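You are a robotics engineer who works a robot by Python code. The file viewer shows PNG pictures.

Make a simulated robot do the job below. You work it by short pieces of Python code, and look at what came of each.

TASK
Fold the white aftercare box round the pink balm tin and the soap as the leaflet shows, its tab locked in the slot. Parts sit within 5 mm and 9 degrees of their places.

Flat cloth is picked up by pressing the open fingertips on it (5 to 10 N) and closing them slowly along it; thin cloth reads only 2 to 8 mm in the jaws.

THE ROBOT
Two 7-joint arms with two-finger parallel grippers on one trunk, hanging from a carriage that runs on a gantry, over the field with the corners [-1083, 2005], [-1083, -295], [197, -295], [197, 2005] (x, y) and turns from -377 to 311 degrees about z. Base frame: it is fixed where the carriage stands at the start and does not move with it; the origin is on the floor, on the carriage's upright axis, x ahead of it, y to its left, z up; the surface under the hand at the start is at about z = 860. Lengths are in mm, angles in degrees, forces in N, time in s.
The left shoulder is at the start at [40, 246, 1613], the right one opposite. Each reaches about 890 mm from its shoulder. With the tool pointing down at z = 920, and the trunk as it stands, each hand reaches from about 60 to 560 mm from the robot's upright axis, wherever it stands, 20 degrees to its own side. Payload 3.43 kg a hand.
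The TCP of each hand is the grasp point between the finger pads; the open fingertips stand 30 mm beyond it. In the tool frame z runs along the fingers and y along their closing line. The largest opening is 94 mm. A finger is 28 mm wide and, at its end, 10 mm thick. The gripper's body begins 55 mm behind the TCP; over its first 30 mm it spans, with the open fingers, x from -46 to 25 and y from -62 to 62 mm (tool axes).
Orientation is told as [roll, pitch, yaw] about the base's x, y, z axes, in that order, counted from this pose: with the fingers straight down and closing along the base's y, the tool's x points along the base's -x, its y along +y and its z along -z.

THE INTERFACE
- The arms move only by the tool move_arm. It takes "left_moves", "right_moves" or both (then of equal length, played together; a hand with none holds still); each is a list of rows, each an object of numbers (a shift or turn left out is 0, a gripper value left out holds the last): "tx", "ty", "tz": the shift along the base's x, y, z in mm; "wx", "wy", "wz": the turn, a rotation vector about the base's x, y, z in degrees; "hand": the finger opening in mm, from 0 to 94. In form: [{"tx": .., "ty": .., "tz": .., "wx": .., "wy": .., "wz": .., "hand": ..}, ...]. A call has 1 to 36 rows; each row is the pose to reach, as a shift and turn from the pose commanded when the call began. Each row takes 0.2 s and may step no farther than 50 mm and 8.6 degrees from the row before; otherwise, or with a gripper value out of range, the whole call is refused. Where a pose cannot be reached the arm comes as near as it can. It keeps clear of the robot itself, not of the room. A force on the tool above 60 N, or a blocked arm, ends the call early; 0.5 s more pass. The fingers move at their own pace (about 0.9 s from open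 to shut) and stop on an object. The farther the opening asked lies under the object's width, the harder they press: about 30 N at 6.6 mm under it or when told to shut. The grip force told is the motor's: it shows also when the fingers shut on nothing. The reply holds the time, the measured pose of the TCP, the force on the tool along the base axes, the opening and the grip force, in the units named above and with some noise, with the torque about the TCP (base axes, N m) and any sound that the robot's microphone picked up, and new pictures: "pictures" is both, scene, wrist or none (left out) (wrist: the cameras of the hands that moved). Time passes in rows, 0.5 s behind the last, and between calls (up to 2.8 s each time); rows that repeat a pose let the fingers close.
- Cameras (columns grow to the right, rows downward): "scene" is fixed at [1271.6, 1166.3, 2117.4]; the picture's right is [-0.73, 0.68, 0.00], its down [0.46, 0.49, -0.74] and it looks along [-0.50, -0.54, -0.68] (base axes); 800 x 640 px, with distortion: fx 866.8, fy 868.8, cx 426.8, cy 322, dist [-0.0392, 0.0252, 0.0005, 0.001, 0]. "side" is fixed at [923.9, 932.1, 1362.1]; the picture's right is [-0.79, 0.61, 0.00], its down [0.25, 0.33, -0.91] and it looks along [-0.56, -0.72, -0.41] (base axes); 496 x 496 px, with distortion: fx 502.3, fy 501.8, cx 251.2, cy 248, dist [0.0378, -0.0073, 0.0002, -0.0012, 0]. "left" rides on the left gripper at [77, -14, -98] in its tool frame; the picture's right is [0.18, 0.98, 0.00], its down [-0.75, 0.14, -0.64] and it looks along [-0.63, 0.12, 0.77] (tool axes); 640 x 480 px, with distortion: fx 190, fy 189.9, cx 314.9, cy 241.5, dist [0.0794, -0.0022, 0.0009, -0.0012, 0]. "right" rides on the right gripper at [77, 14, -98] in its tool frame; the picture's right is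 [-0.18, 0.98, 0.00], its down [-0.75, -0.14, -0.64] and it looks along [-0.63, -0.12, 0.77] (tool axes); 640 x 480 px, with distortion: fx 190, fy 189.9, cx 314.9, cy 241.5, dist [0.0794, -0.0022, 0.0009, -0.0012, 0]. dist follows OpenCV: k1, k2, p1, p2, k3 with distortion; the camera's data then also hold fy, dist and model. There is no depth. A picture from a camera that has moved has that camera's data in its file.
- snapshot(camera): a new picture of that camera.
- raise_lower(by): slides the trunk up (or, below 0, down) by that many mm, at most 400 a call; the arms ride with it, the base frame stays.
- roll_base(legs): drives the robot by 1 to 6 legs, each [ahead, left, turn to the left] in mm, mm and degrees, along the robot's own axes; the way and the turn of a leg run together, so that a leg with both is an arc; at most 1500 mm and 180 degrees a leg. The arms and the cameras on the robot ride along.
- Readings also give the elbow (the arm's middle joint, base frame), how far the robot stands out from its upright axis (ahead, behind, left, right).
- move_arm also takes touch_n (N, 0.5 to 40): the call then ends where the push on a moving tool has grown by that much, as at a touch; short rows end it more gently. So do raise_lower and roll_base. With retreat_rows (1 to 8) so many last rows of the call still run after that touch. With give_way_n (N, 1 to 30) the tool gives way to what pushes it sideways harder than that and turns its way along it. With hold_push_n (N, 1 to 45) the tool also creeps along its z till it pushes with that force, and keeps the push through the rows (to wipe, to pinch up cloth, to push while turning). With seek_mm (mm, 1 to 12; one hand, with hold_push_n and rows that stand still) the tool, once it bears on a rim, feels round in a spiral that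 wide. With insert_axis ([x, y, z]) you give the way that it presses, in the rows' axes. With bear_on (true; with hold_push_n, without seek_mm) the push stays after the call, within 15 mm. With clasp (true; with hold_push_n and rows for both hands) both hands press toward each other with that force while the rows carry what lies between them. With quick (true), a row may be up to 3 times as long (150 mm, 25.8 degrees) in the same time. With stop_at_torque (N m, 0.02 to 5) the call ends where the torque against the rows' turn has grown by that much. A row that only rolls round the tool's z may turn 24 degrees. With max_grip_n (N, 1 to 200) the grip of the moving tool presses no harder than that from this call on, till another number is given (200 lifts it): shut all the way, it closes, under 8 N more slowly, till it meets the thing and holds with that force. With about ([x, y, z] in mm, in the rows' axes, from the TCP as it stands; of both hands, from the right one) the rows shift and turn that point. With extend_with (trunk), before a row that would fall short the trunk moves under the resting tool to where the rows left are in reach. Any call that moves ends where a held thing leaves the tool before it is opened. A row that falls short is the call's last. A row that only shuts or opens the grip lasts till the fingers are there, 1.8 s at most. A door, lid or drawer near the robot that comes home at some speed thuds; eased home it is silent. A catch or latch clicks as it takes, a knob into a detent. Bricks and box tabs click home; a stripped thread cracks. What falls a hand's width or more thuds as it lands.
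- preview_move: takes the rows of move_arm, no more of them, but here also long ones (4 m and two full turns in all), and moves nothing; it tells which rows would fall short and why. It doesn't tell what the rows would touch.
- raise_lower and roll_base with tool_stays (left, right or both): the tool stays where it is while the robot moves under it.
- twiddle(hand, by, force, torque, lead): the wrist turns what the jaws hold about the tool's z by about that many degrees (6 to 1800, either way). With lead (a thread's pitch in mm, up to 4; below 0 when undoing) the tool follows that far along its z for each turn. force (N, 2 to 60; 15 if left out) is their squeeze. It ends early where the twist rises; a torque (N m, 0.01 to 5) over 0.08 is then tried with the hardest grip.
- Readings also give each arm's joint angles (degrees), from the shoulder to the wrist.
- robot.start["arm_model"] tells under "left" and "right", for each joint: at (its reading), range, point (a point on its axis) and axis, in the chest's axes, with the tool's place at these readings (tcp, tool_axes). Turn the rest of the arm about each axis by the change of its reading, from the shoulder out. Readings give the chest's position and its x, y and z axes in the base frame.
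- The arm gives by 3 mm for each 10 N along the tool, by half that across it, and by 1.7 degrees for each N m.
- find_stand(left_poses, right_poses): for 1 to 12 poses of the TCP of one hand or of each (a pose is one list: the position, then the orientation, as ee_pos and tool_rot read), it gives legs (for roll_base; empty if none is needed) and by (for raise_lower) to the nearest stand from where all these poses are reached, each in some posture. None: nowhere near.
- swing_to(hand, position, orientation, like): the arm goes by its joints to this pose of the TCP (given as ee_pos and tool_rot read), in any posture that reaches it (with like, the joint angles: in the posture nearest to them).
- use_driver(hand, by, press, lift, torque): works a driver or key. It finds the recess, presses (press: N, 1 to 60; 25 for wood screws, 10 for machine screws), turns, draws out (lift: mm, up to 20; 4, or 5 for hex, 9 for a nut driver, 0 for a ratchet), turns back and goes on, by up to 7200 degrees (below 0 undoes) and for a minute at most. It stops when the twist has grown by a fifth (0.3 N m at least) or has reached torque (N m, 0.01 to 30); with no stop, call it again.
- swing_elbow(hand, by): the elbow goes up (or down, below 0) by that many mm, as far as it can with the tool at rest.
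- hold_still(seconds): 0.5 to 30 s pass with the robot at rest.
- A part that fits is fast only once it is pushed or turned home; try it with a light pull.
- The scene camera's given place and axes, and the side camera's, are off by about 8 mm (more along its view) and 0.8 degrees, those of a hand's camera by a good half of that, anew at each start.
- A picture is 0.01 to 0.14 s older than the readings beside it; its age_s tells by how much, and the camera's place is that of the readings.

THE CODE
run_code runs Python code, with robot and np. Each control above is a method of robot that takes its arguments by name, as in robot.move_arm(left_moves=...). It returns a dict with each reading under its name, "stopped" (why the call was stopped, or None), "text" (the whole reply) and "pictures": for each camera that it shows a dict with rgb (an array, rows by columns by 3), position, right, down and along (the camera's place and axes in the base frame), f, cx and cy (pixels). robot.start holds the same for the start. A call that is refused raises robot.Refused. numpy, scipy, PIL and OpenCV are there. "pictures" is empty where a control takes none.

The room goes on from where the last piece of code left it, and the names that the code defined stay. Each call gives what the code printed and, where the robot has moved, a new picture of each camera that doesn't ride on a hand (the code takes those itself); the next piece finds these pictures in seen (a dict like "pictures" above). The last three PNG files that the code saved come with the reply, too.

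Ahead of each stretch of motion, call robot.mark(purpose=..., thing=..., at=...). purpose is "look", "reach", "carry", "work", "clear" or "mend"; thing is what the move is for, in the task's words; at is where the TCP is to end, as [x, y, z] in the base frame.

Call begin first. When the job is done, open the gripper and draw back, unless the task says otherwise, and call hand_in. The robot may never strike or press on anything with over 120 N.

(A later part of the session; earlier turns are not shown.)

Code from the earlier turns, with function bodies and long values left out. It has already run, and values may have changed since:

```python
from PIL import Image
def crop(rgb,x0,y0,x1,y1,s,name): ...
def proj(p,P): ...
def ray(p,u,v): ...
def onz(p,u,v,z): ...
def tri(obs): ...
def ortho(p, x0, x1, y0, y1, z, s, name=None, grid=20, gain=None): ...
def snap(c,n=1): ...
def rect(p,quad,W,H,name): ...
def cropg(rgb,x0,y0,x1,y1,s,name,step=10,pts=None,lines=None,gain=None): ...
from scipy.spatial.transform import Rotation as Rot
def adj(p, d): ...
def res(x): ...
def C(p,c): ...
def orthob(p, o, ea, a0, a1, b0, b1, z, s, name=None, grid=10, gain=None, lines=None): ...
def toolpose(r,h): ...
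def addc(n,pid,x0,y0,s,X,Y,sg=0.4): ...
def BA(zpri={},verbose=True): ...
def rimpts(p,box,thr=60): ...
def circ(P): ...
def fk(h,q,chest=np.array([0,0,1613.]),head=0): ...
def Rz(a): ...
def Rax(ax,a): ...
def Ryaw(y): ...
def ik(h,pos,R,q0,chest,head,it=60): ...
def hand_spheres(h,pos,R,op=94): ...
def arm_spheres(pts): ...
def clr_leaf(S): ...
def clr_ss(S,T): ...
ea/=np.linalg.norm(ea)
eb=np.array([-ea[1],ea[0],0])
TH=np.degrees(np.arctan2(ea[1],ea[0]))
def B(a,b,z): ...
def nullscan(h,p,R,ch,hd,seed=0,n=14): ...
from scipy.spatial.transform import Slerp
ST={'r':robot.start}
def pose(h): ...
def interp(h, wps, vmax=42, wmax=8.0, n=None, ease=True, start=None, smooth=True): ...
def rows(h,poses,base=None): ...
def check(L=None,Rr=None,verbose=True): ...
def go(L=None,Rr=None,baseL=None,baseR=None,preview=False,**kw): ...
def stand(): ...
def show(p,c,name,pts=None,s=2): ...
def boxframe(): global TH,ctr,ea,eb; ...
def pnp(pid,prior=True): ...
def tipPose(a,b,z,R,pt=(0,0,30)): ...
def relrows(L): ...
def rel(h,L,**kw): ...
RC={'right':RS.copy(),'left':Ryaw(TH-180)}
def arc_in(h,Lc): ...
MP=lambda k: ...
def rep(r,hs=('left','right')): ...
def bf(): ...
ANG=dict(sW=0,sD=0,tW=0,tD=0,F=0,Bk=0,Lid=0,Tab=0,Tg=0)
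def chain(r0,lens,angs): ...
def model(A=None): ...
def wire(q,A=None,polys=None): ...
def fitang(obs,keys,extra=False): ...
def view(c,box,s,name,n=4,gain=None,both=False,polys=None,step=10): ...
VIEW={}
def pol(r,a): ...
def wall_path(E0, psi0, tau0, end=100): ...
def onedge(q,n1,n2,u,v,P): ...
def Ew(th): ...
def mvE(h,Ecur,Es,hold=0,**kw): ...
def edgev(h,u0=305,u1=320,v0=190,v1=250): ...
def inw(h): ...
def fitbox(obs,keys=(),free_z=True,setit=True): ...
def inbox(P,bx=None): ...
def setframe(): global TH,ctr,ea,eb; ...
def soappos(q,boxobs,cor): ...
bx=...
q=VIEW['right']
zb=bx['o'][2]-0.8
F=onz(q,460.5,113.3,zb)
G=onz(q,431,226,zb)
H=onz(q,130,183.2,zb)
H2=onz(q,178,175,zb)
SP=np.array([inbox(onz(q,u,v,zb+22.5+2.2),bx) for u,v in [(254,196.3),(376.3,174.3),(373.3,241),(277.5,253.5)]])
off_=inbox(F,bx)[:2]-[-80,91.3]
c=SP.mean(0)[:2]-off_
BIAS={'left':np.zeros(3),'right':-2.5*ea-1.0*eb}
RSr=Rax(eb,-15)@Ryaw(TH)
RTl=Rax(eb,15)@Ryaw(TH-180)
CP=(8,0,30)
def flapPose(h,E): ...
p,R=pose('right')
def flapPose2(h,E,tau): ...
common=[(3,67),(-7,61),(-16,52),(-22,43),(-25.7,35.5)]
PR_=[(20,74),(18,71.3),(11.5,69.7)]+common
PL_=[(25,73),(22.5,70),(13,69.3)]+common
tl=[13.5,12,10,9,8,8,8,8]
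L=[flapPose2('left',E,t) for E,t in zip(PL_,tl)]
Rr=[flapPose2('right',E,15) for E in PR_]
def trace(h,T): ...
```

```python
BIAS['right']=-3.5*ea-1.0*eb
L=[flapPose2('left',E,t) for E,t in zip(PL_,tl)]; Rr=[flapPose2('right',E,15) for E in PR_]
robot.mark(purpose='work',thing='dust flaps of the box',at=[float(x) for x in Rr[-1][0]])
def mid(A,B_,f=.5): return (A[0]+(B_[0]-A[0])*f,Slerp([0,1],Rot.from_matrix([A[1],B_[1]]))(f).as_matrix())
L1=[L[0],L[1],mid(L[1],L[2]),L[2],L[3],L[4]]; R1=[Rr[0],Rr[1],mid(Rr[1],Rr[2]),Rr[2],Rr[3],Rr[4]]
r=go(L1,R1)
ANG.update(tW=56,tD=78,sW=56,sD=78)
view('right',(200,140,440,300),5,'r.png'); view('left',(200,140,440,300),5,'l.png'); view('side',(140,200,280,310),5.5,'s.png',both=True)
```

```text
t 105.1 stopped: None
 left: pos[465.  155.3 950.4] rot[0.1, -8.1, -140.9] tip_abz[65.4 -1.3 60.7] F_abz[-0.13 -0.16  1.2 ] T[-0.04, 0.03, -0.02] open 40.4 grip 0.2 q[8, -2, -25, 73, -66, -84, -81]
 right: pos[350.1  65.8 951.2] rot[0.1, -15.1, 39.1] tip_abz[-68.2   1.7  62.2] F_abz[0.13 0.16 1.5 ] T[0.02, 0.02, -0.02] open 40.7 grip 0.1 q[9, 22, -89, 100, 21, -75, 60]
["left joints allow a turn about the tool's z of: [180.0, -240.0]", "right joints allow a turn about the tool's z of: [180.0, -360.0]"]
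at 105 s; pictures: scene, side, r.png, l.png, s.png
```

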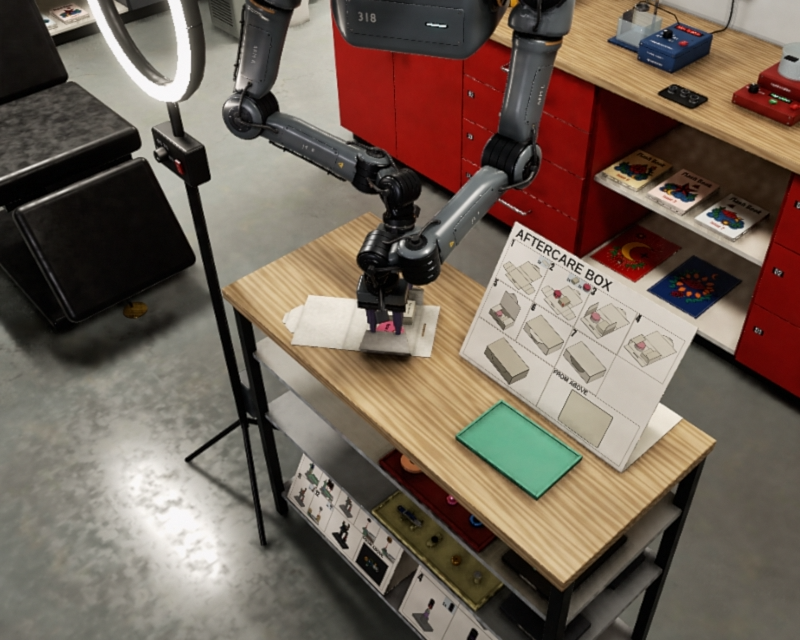

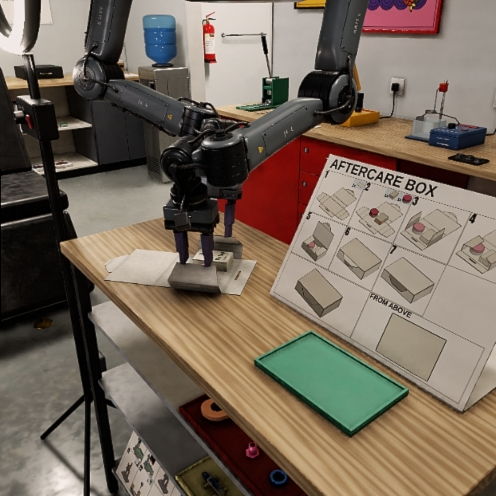

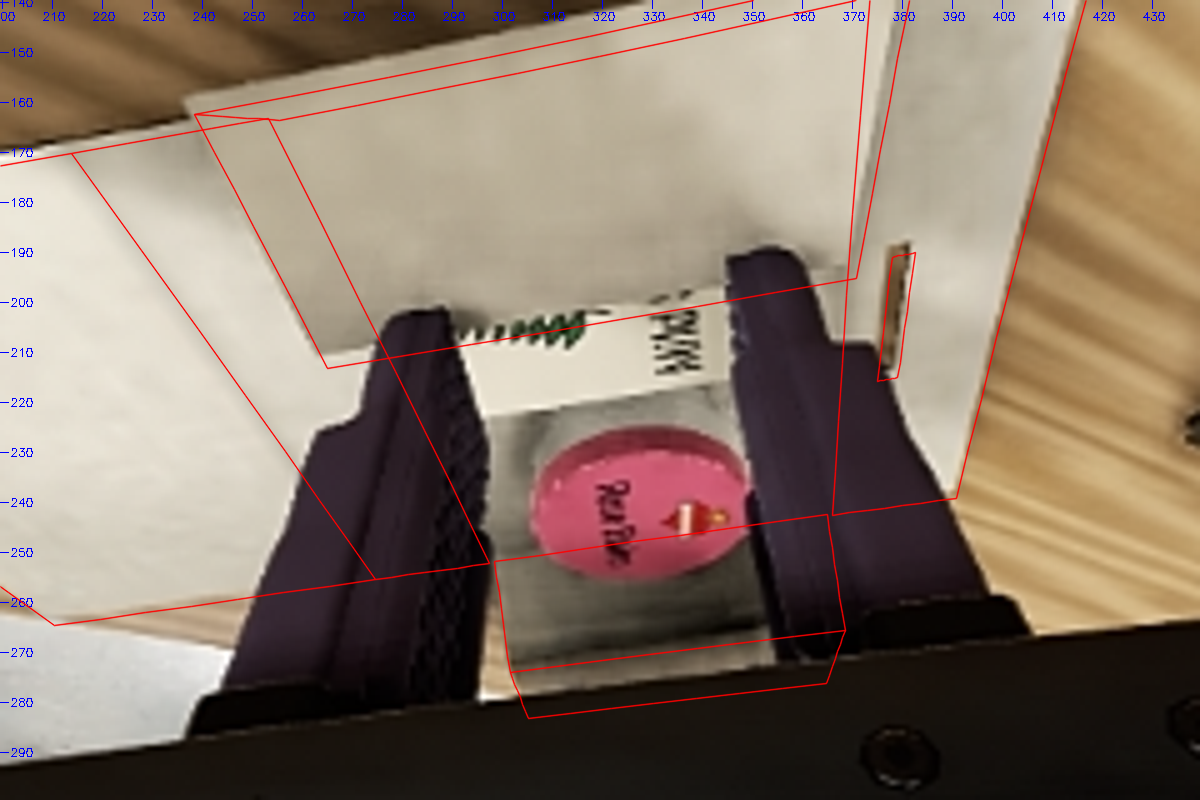

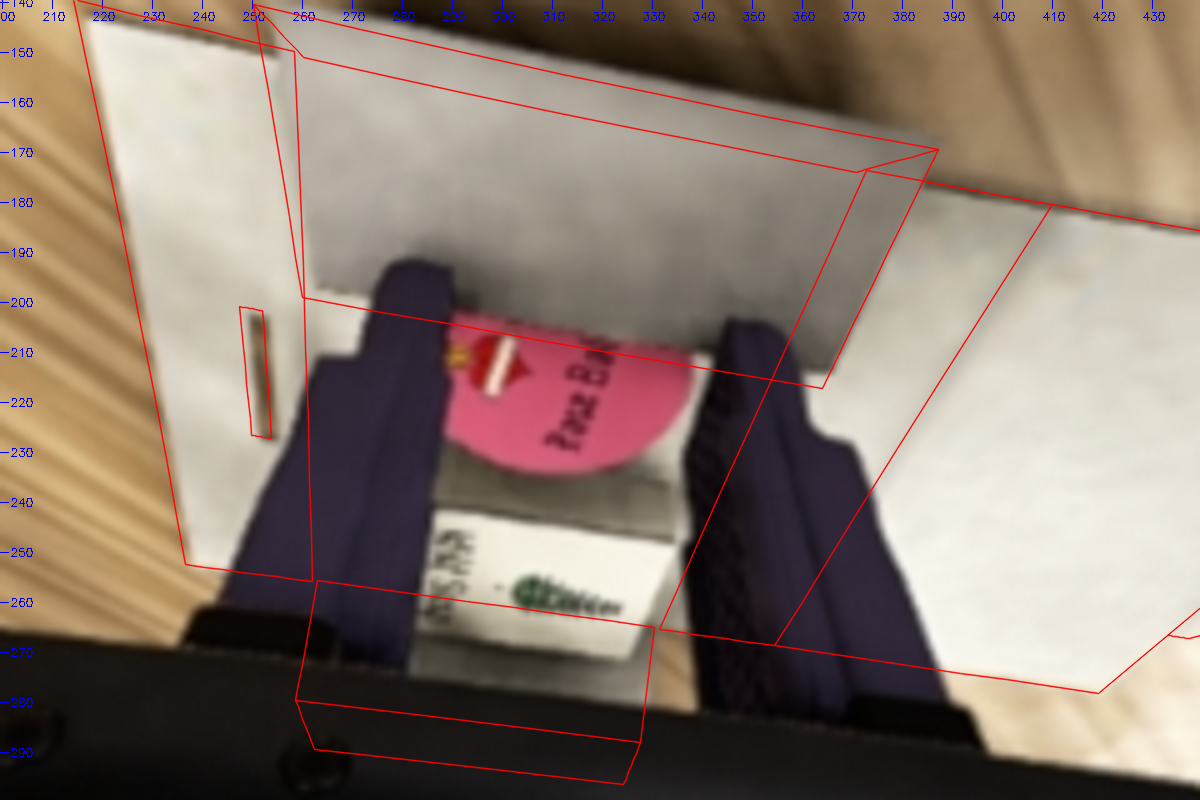

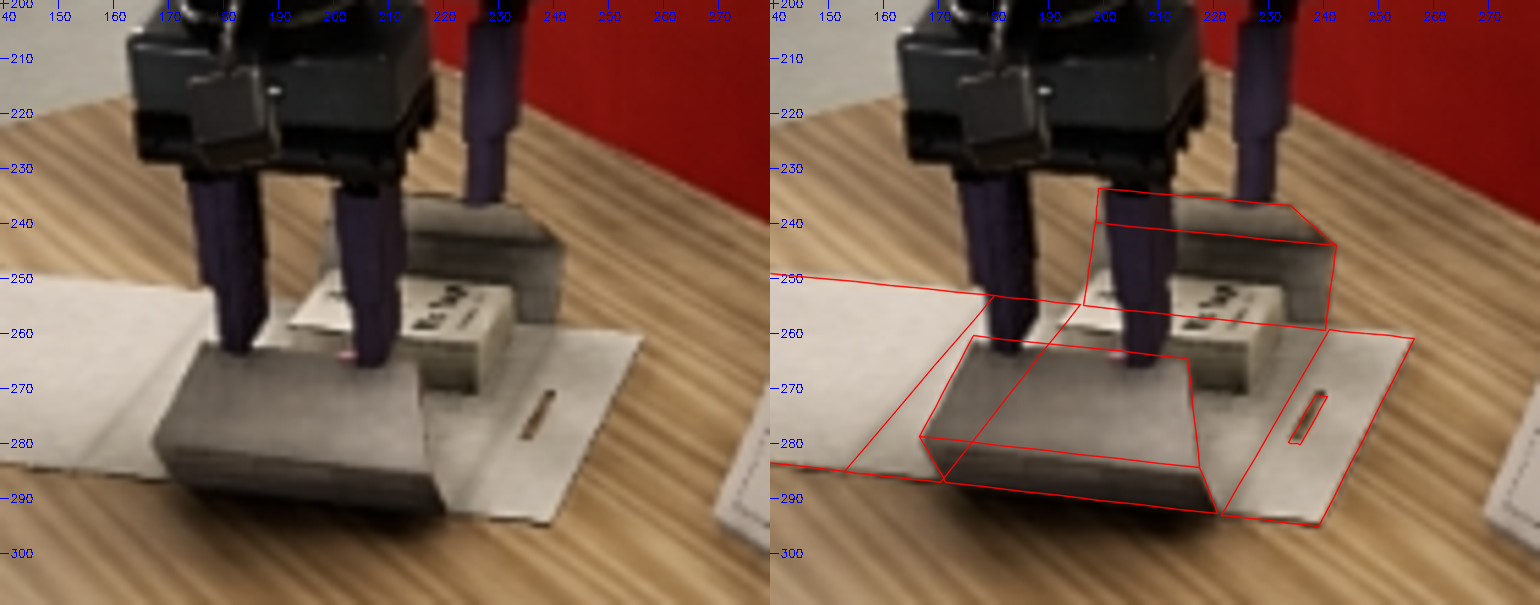

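```python
L2=L[5:]+[L[-1]]*2; R2=Rr[5:]+[Rr[-1]]*2
r=go(L2,R2,baseL=L[4],baseR=Rr[4]); CMD={'left':L[-1],'right':Rr[-1]}
r=robot.hold_still(seconds=2); rep(r)
ANG.update(tW=66,tD=117,sW=66,sD=117)
view('right',(200,110,440,280),5,'r.png'); view('left',(200,110,440,280),5,'l.png'); view('side',(140,200,280,310),5.5,'s.png',both=True)
```

```text
t 106.4 stopped: None
 left: pos[449.2 144.4 924.2] rot[0.1, -8.1, -140.9] tip_abz[46.3  0.2 34.5] Fm_abz[-0.22 -0.73  1.15] T[-0.02, 0.02, -0.01] open 40.3 grip 0.0 q[8, 2, -33, 71, -59, -77, -82]
 right: pos[364.7  77.9 925.7] rot[0.1, -15.2, 39.1] tip_abz[-49.2   1.9  36.7] Fm_abz[ 0.35 -0.4   0.63] T[-0.03, -0.01, 0.01] open 40.7 grip 0.1 q[7, 19, -84, 94, 17, -71, 59]
["left joints allow a turn about the tool's z of: [180.0, -200.0]", "right joints allow a turn about the tool's z of: [150.0, -360.0]"]
t 108.5 stopped: None
 left: pos[449.2 144.4 924.3] rot[0.1, -8.1, -140.9] tip_abz[46.3  0.2 34.6] Fm_abz[-0.17 -0.17  0.86] T[0.0, 0.03, 0.0] open 40.4 grip 0.1 q[8, 2, -33, 71, -59, -77, -82]
 right: pos[364.8  78.  925.7] rot[0.1, -15.2, 39.1] tip_abz[-49.    1.9  36.7] Fm_abz[0.46 0.12 0.9 ] T[0.02, 0.0, 0.04] open 40.7 grip 0.1 q[7, 19, -84, 94, 17, -71, 59]
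at 108 s; pictures: scene, side, r.png, l.png, s.png
```

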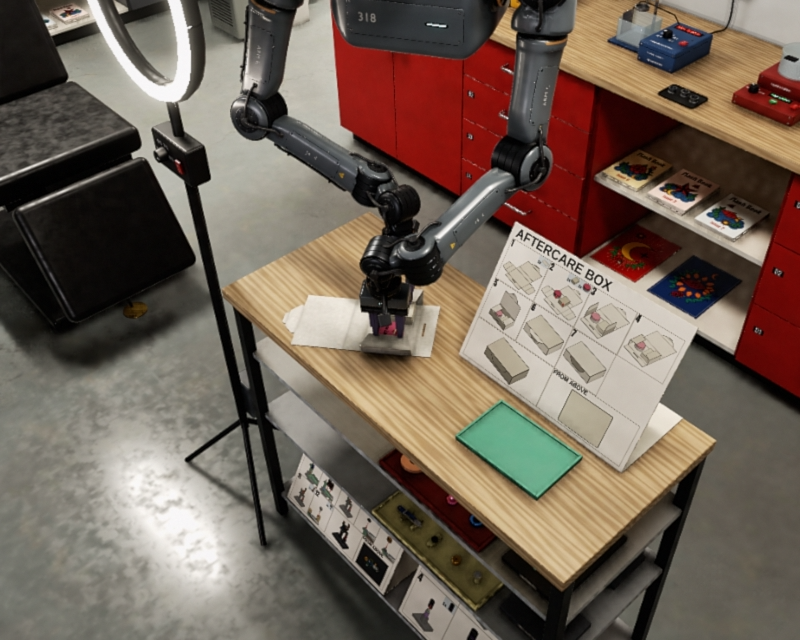

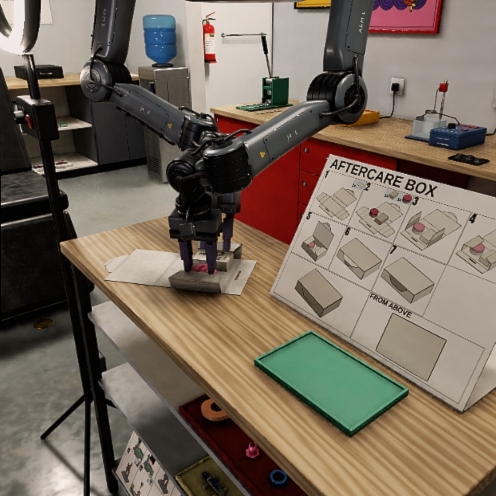

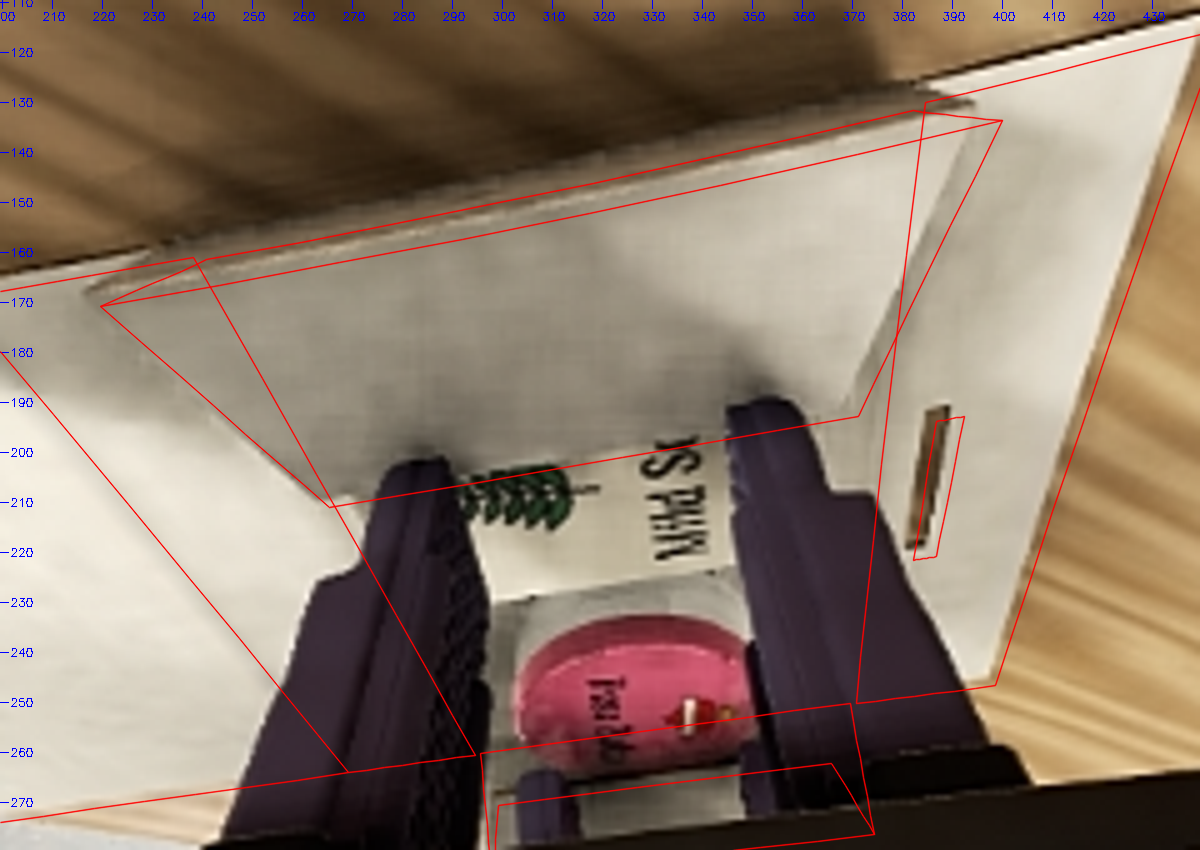

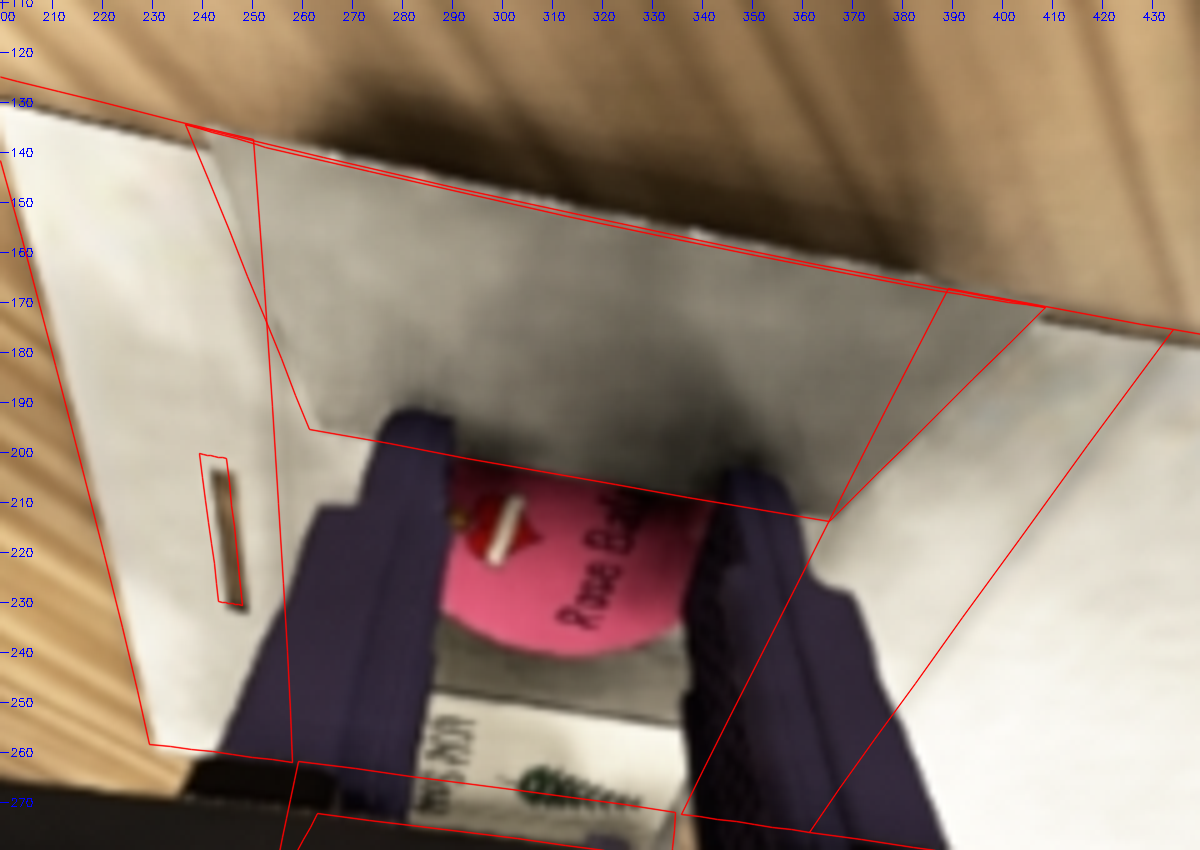

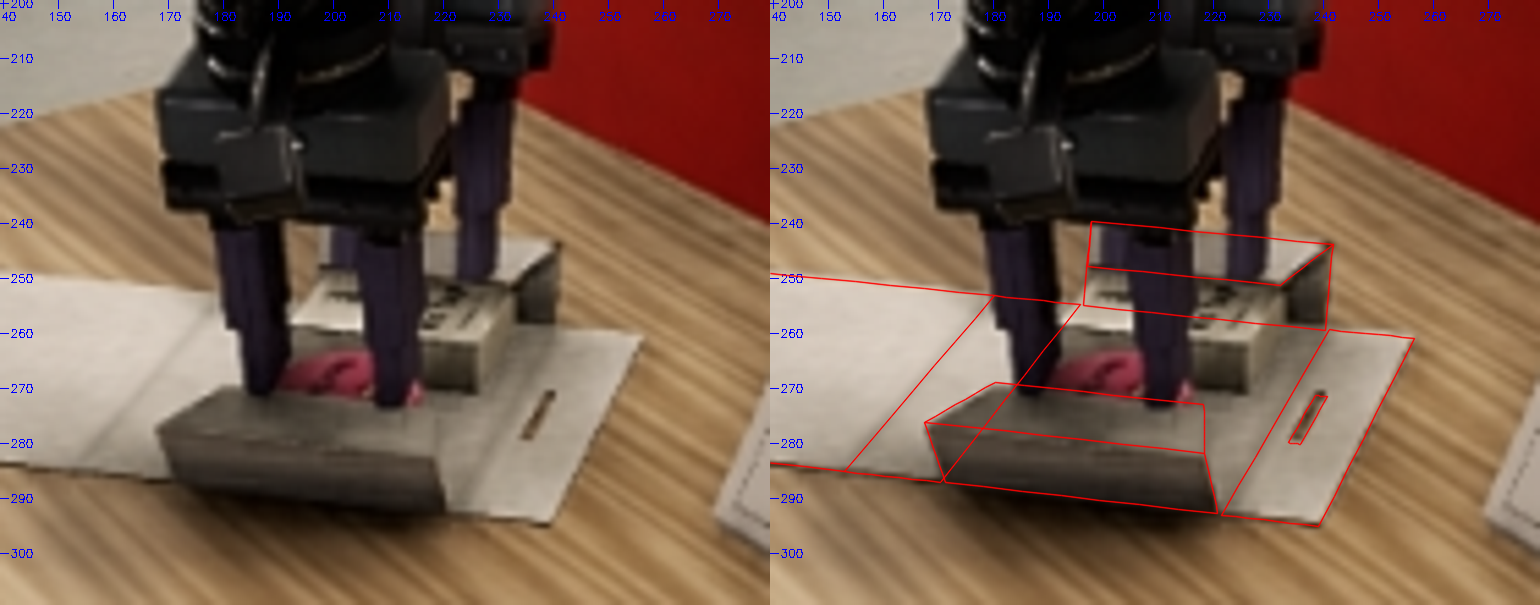

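```python
RF=Rax(ea,-2.7)@Ryaw(TH-180); print('tool z.b',RF[:,2]@eb, 'tool y.b',RF[:,1]@eb)
OPF=38
PADF=np.array([0,-OPF/2,30.])   # outer finger's inner tip edge (tool -y points to +b)
print('inner finger higher by',(RF@np.array([0,OPF,0]))[2])
L=interp('left',[flapPose2('left',(-17,51),8),flapPose2('left',(-7,66),7),(B(58,10,110),Rax(eb,4)@Ryaw(TH-180),OPF),(B(20,62,85),RF,OPF),(tipPose(9,95,9,RF,PADF),RF,OPF)],vmax=26,start=CMD['left'])
Rr=interp('right',[flapPose2('right',(-17,51),15),flapPose2('right',(-7,66),14),(B(-66,-12,112),Rax(eb,-11)@Ryaw(TH)),(B(-25,-100,85),Rax(eb,-4)@Ryaw(TH)),(B(5,-135,37),Ryaw(TH))],n=len(L),start=CMD['right'])
for T in (L,Rr): print(np.round([inbox(x[0]+x[1]@np.array([0,0,30])) for x in T]).astype(int).tolist())
check(L,Rr); trace('left',L)
```

```text
tool z.b -0.04710645070964266 tool y.b -0.9988898749619699
inner finger higher by 1.790045126966421
[[52, 0, 46], [64, 0, 65], [54, 12, 79], [41, 29, 74], [29, 48, 65], [20, 61, 53], [13, 70, 35], [10, 75, 18], [9, 76, 9]]
[[-57, -1, 50], [-66, -5, 75], [-53, -25, 80], [-43, -53, 73], [-32, -81, 63], [-21, -103, 51], [-8, -120, 33], [1, -131, 15], [5, -135, 6]]
rows 9 clear leafL/leafR/arms [ -8. 155.  32.] ikerr 0.1 margin 15 q {'left': [2.0, 22.0, -48.0, 88.0, -43.0, -63.0, -81.0], 'right': [-10.0, 10.0, -29.0, 88.0, -14.0, -73.0, 35.0]}
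[7, 0, -29, 73, -63, -80, -81] 0.0 [ 165.  219. 1221.]
[7, -2, -25, 75, -67, -84, -80] 0.0 [ 169.  209. 1221.]
[3, 0, -25, 83, -69, -86, -78] 0.0 [ 143.  207. 1217.]
[0, 5, -28, 88, -68, -83, -77] 0.0 [ 117.  222. 1215.]
[-1, 11, -33, 91, -63, -77, -76] 0.1 [  91.  250. 1218.]
[-1, 18, -39, 93, -56, -72, -76] 0.0 [  73.  277. 1224.]
[0, 21, -43, 92, -50, -68, -78] 0.0 [  69.  293. 1229.]
[2, 22, -47, 90, -45, -65, -80] 0.0 [  69.  301. 1232.]
[2, 22, -48, 88, -43, -63, -81] 0.0 [  71.  304. 1233.]
at 108 s; pictures: none, as the robot has not moved
```

```python
robot.mark(purpose='clear',thing='dust flaps of the box',at=[float(x) for x in CMD['right'][0]+[0,0,68]])
r=robot.raise_lower(by=68); rep(r); print(r['chest position'],r['trunk travel left (down, up)'])
for h in CMD: CMD[h]=(CMD[h][0]+[0,0,68],CMD[h][1])
ANG.update(tW=60,tD=62,sW=63,sD=62)
view('right',(200,90,440,280),5,'r.png'); view('left',(200,90,440,280),5,'l.png'); view('side',(140,200,280,310),5.5,'s.png',both=True)
L=interp('left',[(B(22,58,100),Rax(eb,3)@RF,OPF),(tipPose(9,95,9,RF,PADF),RF,OPF)],vmax=26,start=CMD['left'])
Rr=interp('right',[(B(-22,-90,95),Rax(eb,-6)@Ryaw(TH)),(B(5,-135,37),Ryaw(TH))],n=len(L),start=CMD['right'])
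for T in (L,Rr): print(np.round([inbox(x[0]+x[1]@np.array([0,0,30])) for x in T]).astype(int).tolist())
check(L,Rr); trace('left',L)
```

```text
t 109.9 stopped: None
 left: pos[448.1 142.8 990.9] rot[0.1, -8.1, -140.9] tip_abz[ 44.4  -0.3 101.2] F_abz[-0.13 -0.16 -0.4 ] T[-0.02, 0.02, -0.02] open 40.4 grip 0.0 q[8, 1, -32, 72, -59, -78, -82]
 right: pos[363.7  78.2 994.4] rot[0.1, -15.2, 39.1] tip_abz[-49.7   2.8 105.4] F_abz[-0.16 -0.51 -0.8 ] T[0.0, 0.0, 0.0] open 40.7 grip 0.1 q[7, 20, -84, 94, 17, -71, 59]
[187.9, -36.9, 1618.2] [-774.0, 7.0]
[[40, 13, 99], [31, 35, 89], [23, 51, 76], [17, 62, 59], [12, 71, 37], [10, 75, 18], [9, 76, 9]]
[[-44, -19, 100], [-35, -48, 89], [-25, -75, 75], [-16, -97, 58], [-6, -117, 36], [2, -130, 16], [5, -135, 6]]
rows 7 clear leafL/leafR/arms [ 16. 172.  23.] ikerr 0.1 margin 25 q {'left': [5.0, 19.0, -55.0, 74.0, -29.0, -54.0, -90.0], 'right': [-1.0, 14.0, -40.0, 71.0, -21.0, -60.0, 50.0]}
[6, 4, -32, 75, -59, -77, -82] 0.0 [ 145.  231. 1283.]
[4, 9, -36, 79, -56, -72, -82] 0.0 [ 119.  251. 1283.]
[3, 14, -41, 81, -50, -67, -83] 0.0 [ 100.  271. 1287.]
[3, 18, -45, 81, -44, -63, -85] 0.0 [  90.  286. 1290.]
[4, 19, -50, 79, -37, -59, -87] 0.0 [  88.  294. 1293.]
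[5, 20, -54, 76, -32, -56, -89] 0.0 [  91.  297. 1293.]
[5, 19, -55, 74, -29, -54, -90] 0.0 [  94.  296. 1293.]
at 110 s; pictures: scene, side, r.png, l.png, s.png
```

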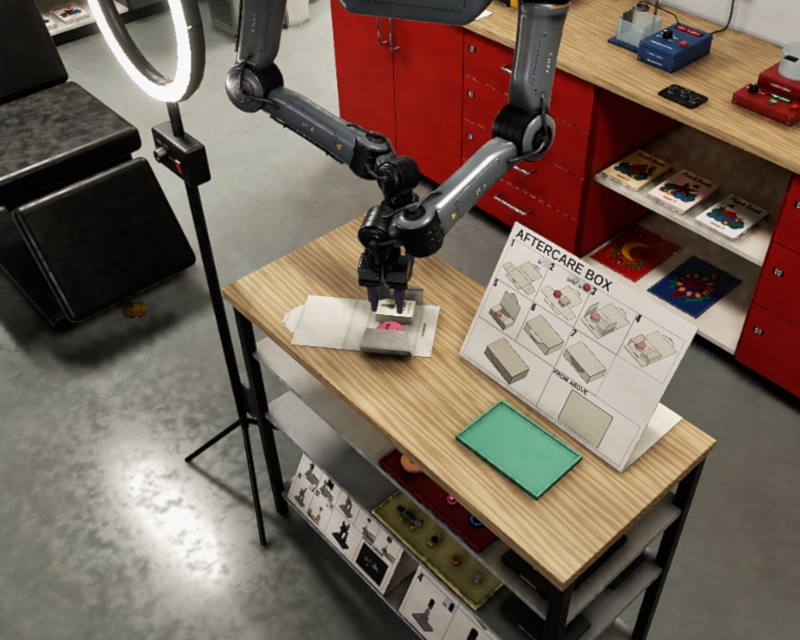

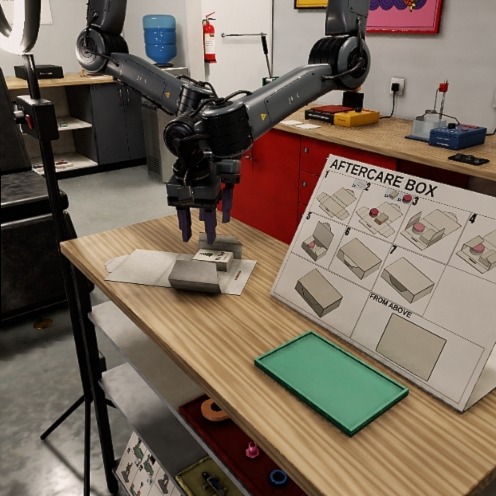

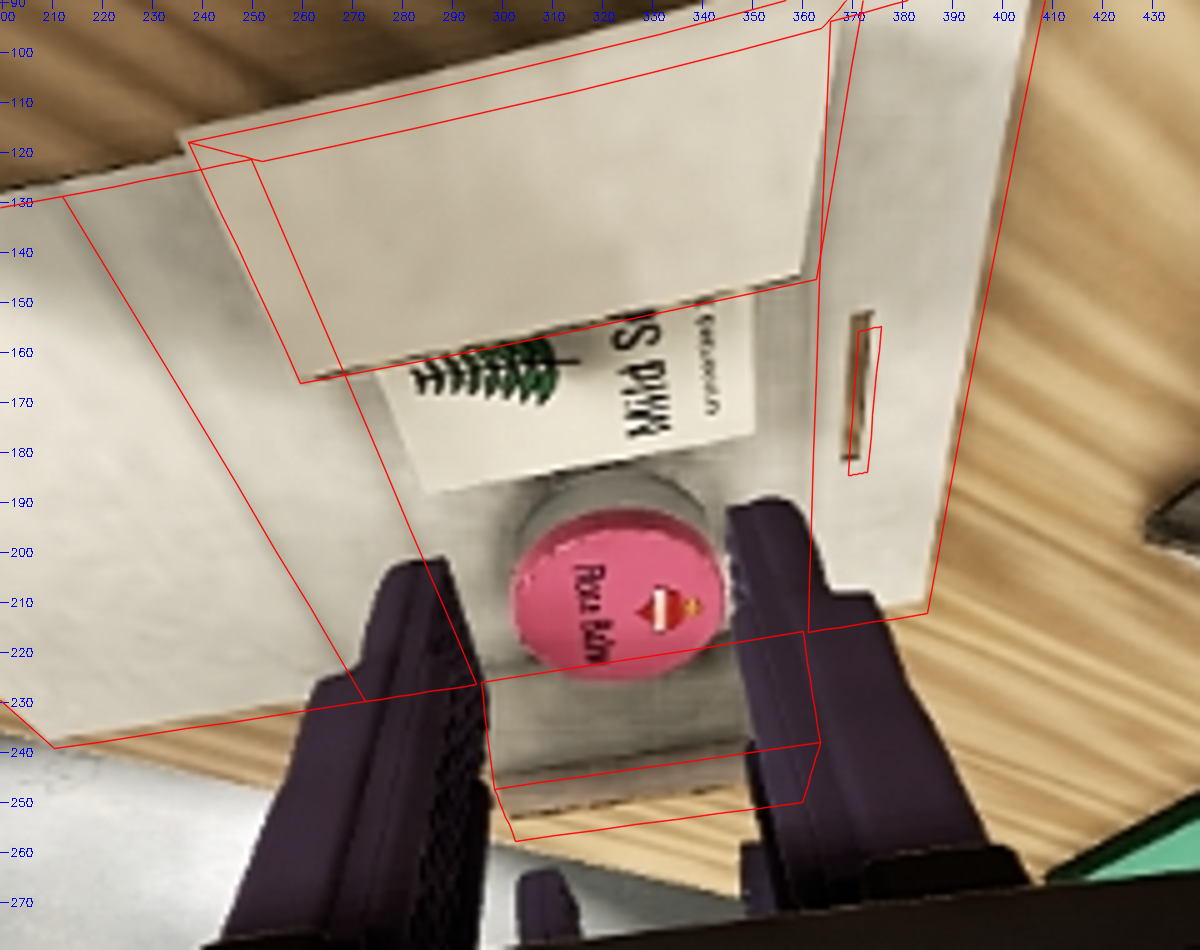

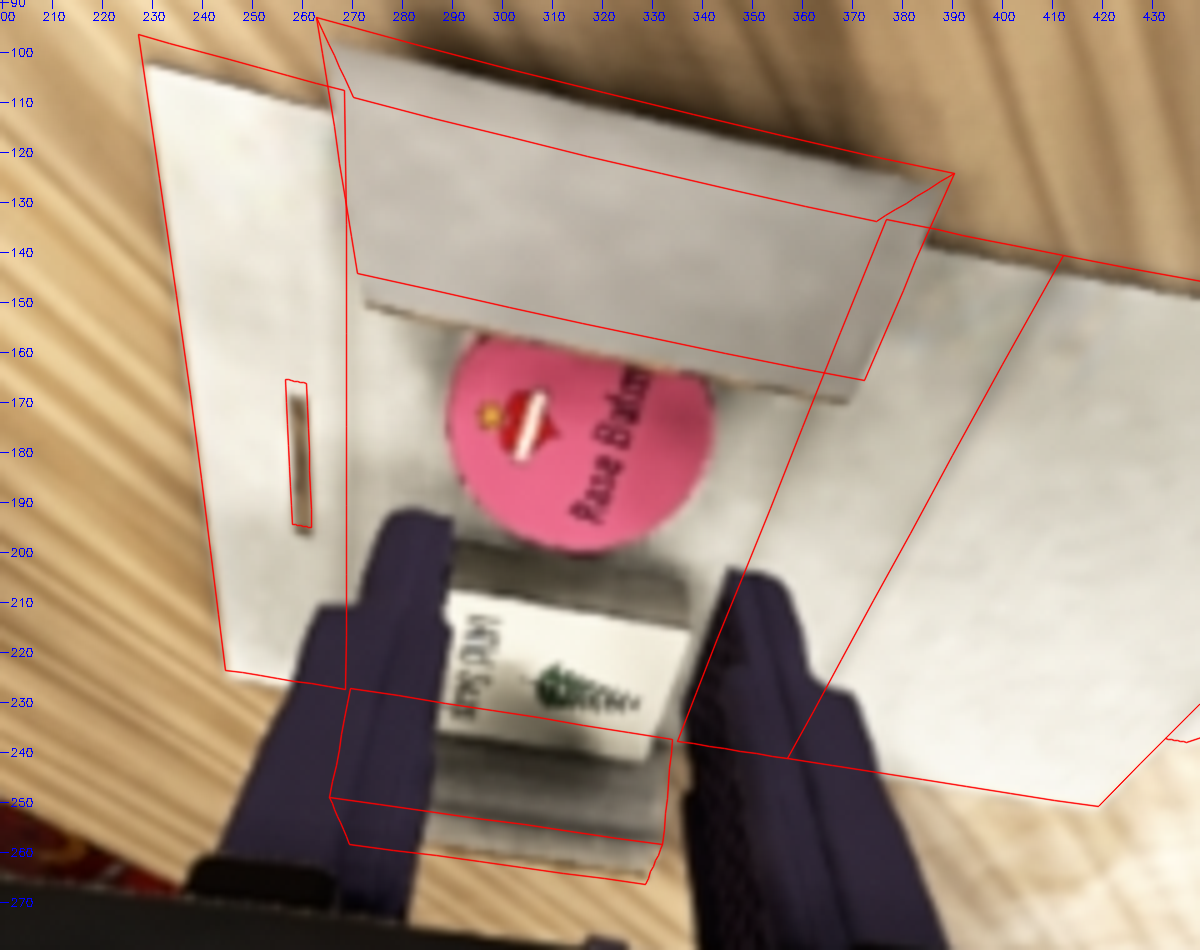

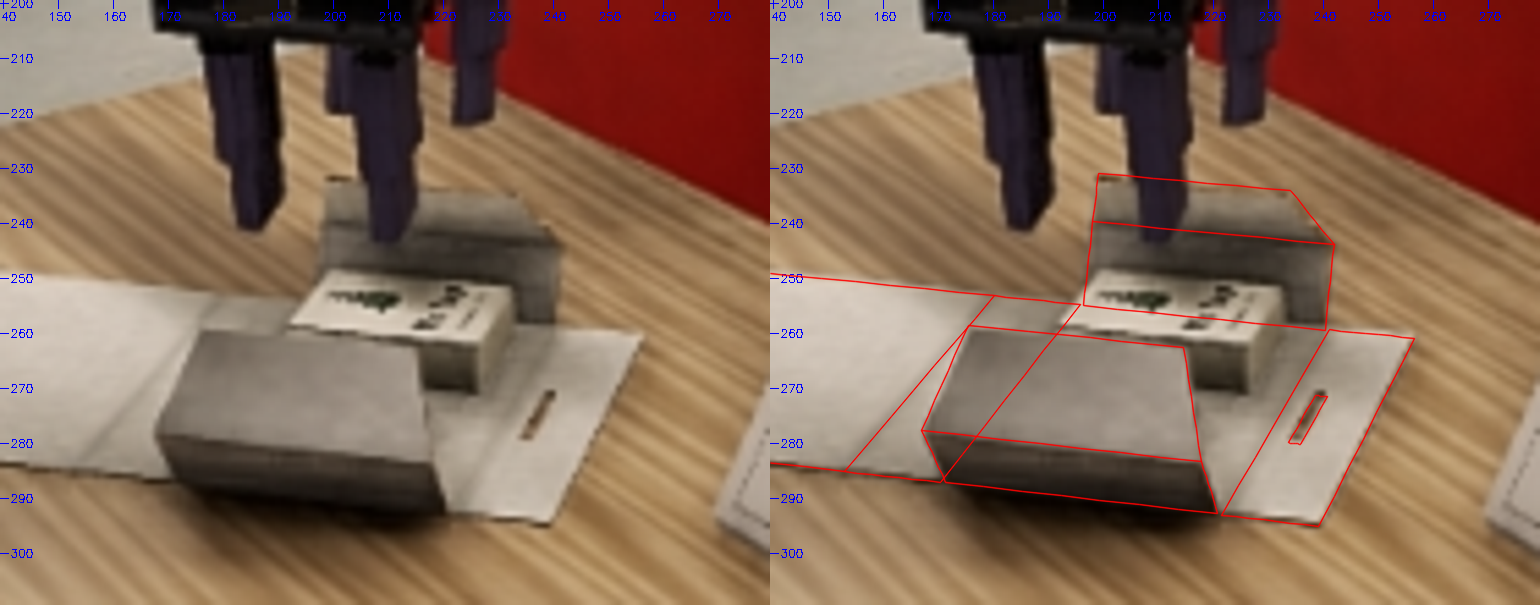

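```python
p=snap('scene',2); Image.fromarray(p['rgb']).resize((1600,1280),Image.LANCZOS).save('a.png')
view('side',(120,160,320,330),6,'b.png')
p=snap('left',2); q=snap('right',2); Image.fromarray(np.hstack([p['rgb'],q['rgb']])).save('c.png')
for x in L: print(inbox(x[0]).round(1), x[2])
for x in Rr: print(inbox(x[0]).round(1), x[2])
```

```text
[ 43.7  13.7 129.2] 38.0
[ 33.5  35.7 118.9] 38.0
[ 25.1  52.6 105.4] 38.0
[18.5 63.6 89.2] 38.0
[13.1 72.2 67.5] 38.0
[10.  76.4 48.2] 38.0
[ 9.  77.4 38.6] 38.0
[-51.2 -18.6 129.3] None
[-40.5 -48.3 118.6] None
[-29.5 -74.6 104.4] None
[-18.2 -97.1  87.8] None
[  -7.1 -116.8   65.6] None
[   1.1 -129.7   45.6] None
[   5.  -135.    35.7] None
at 110 s; pictures: a.png, b.png, c.png
```

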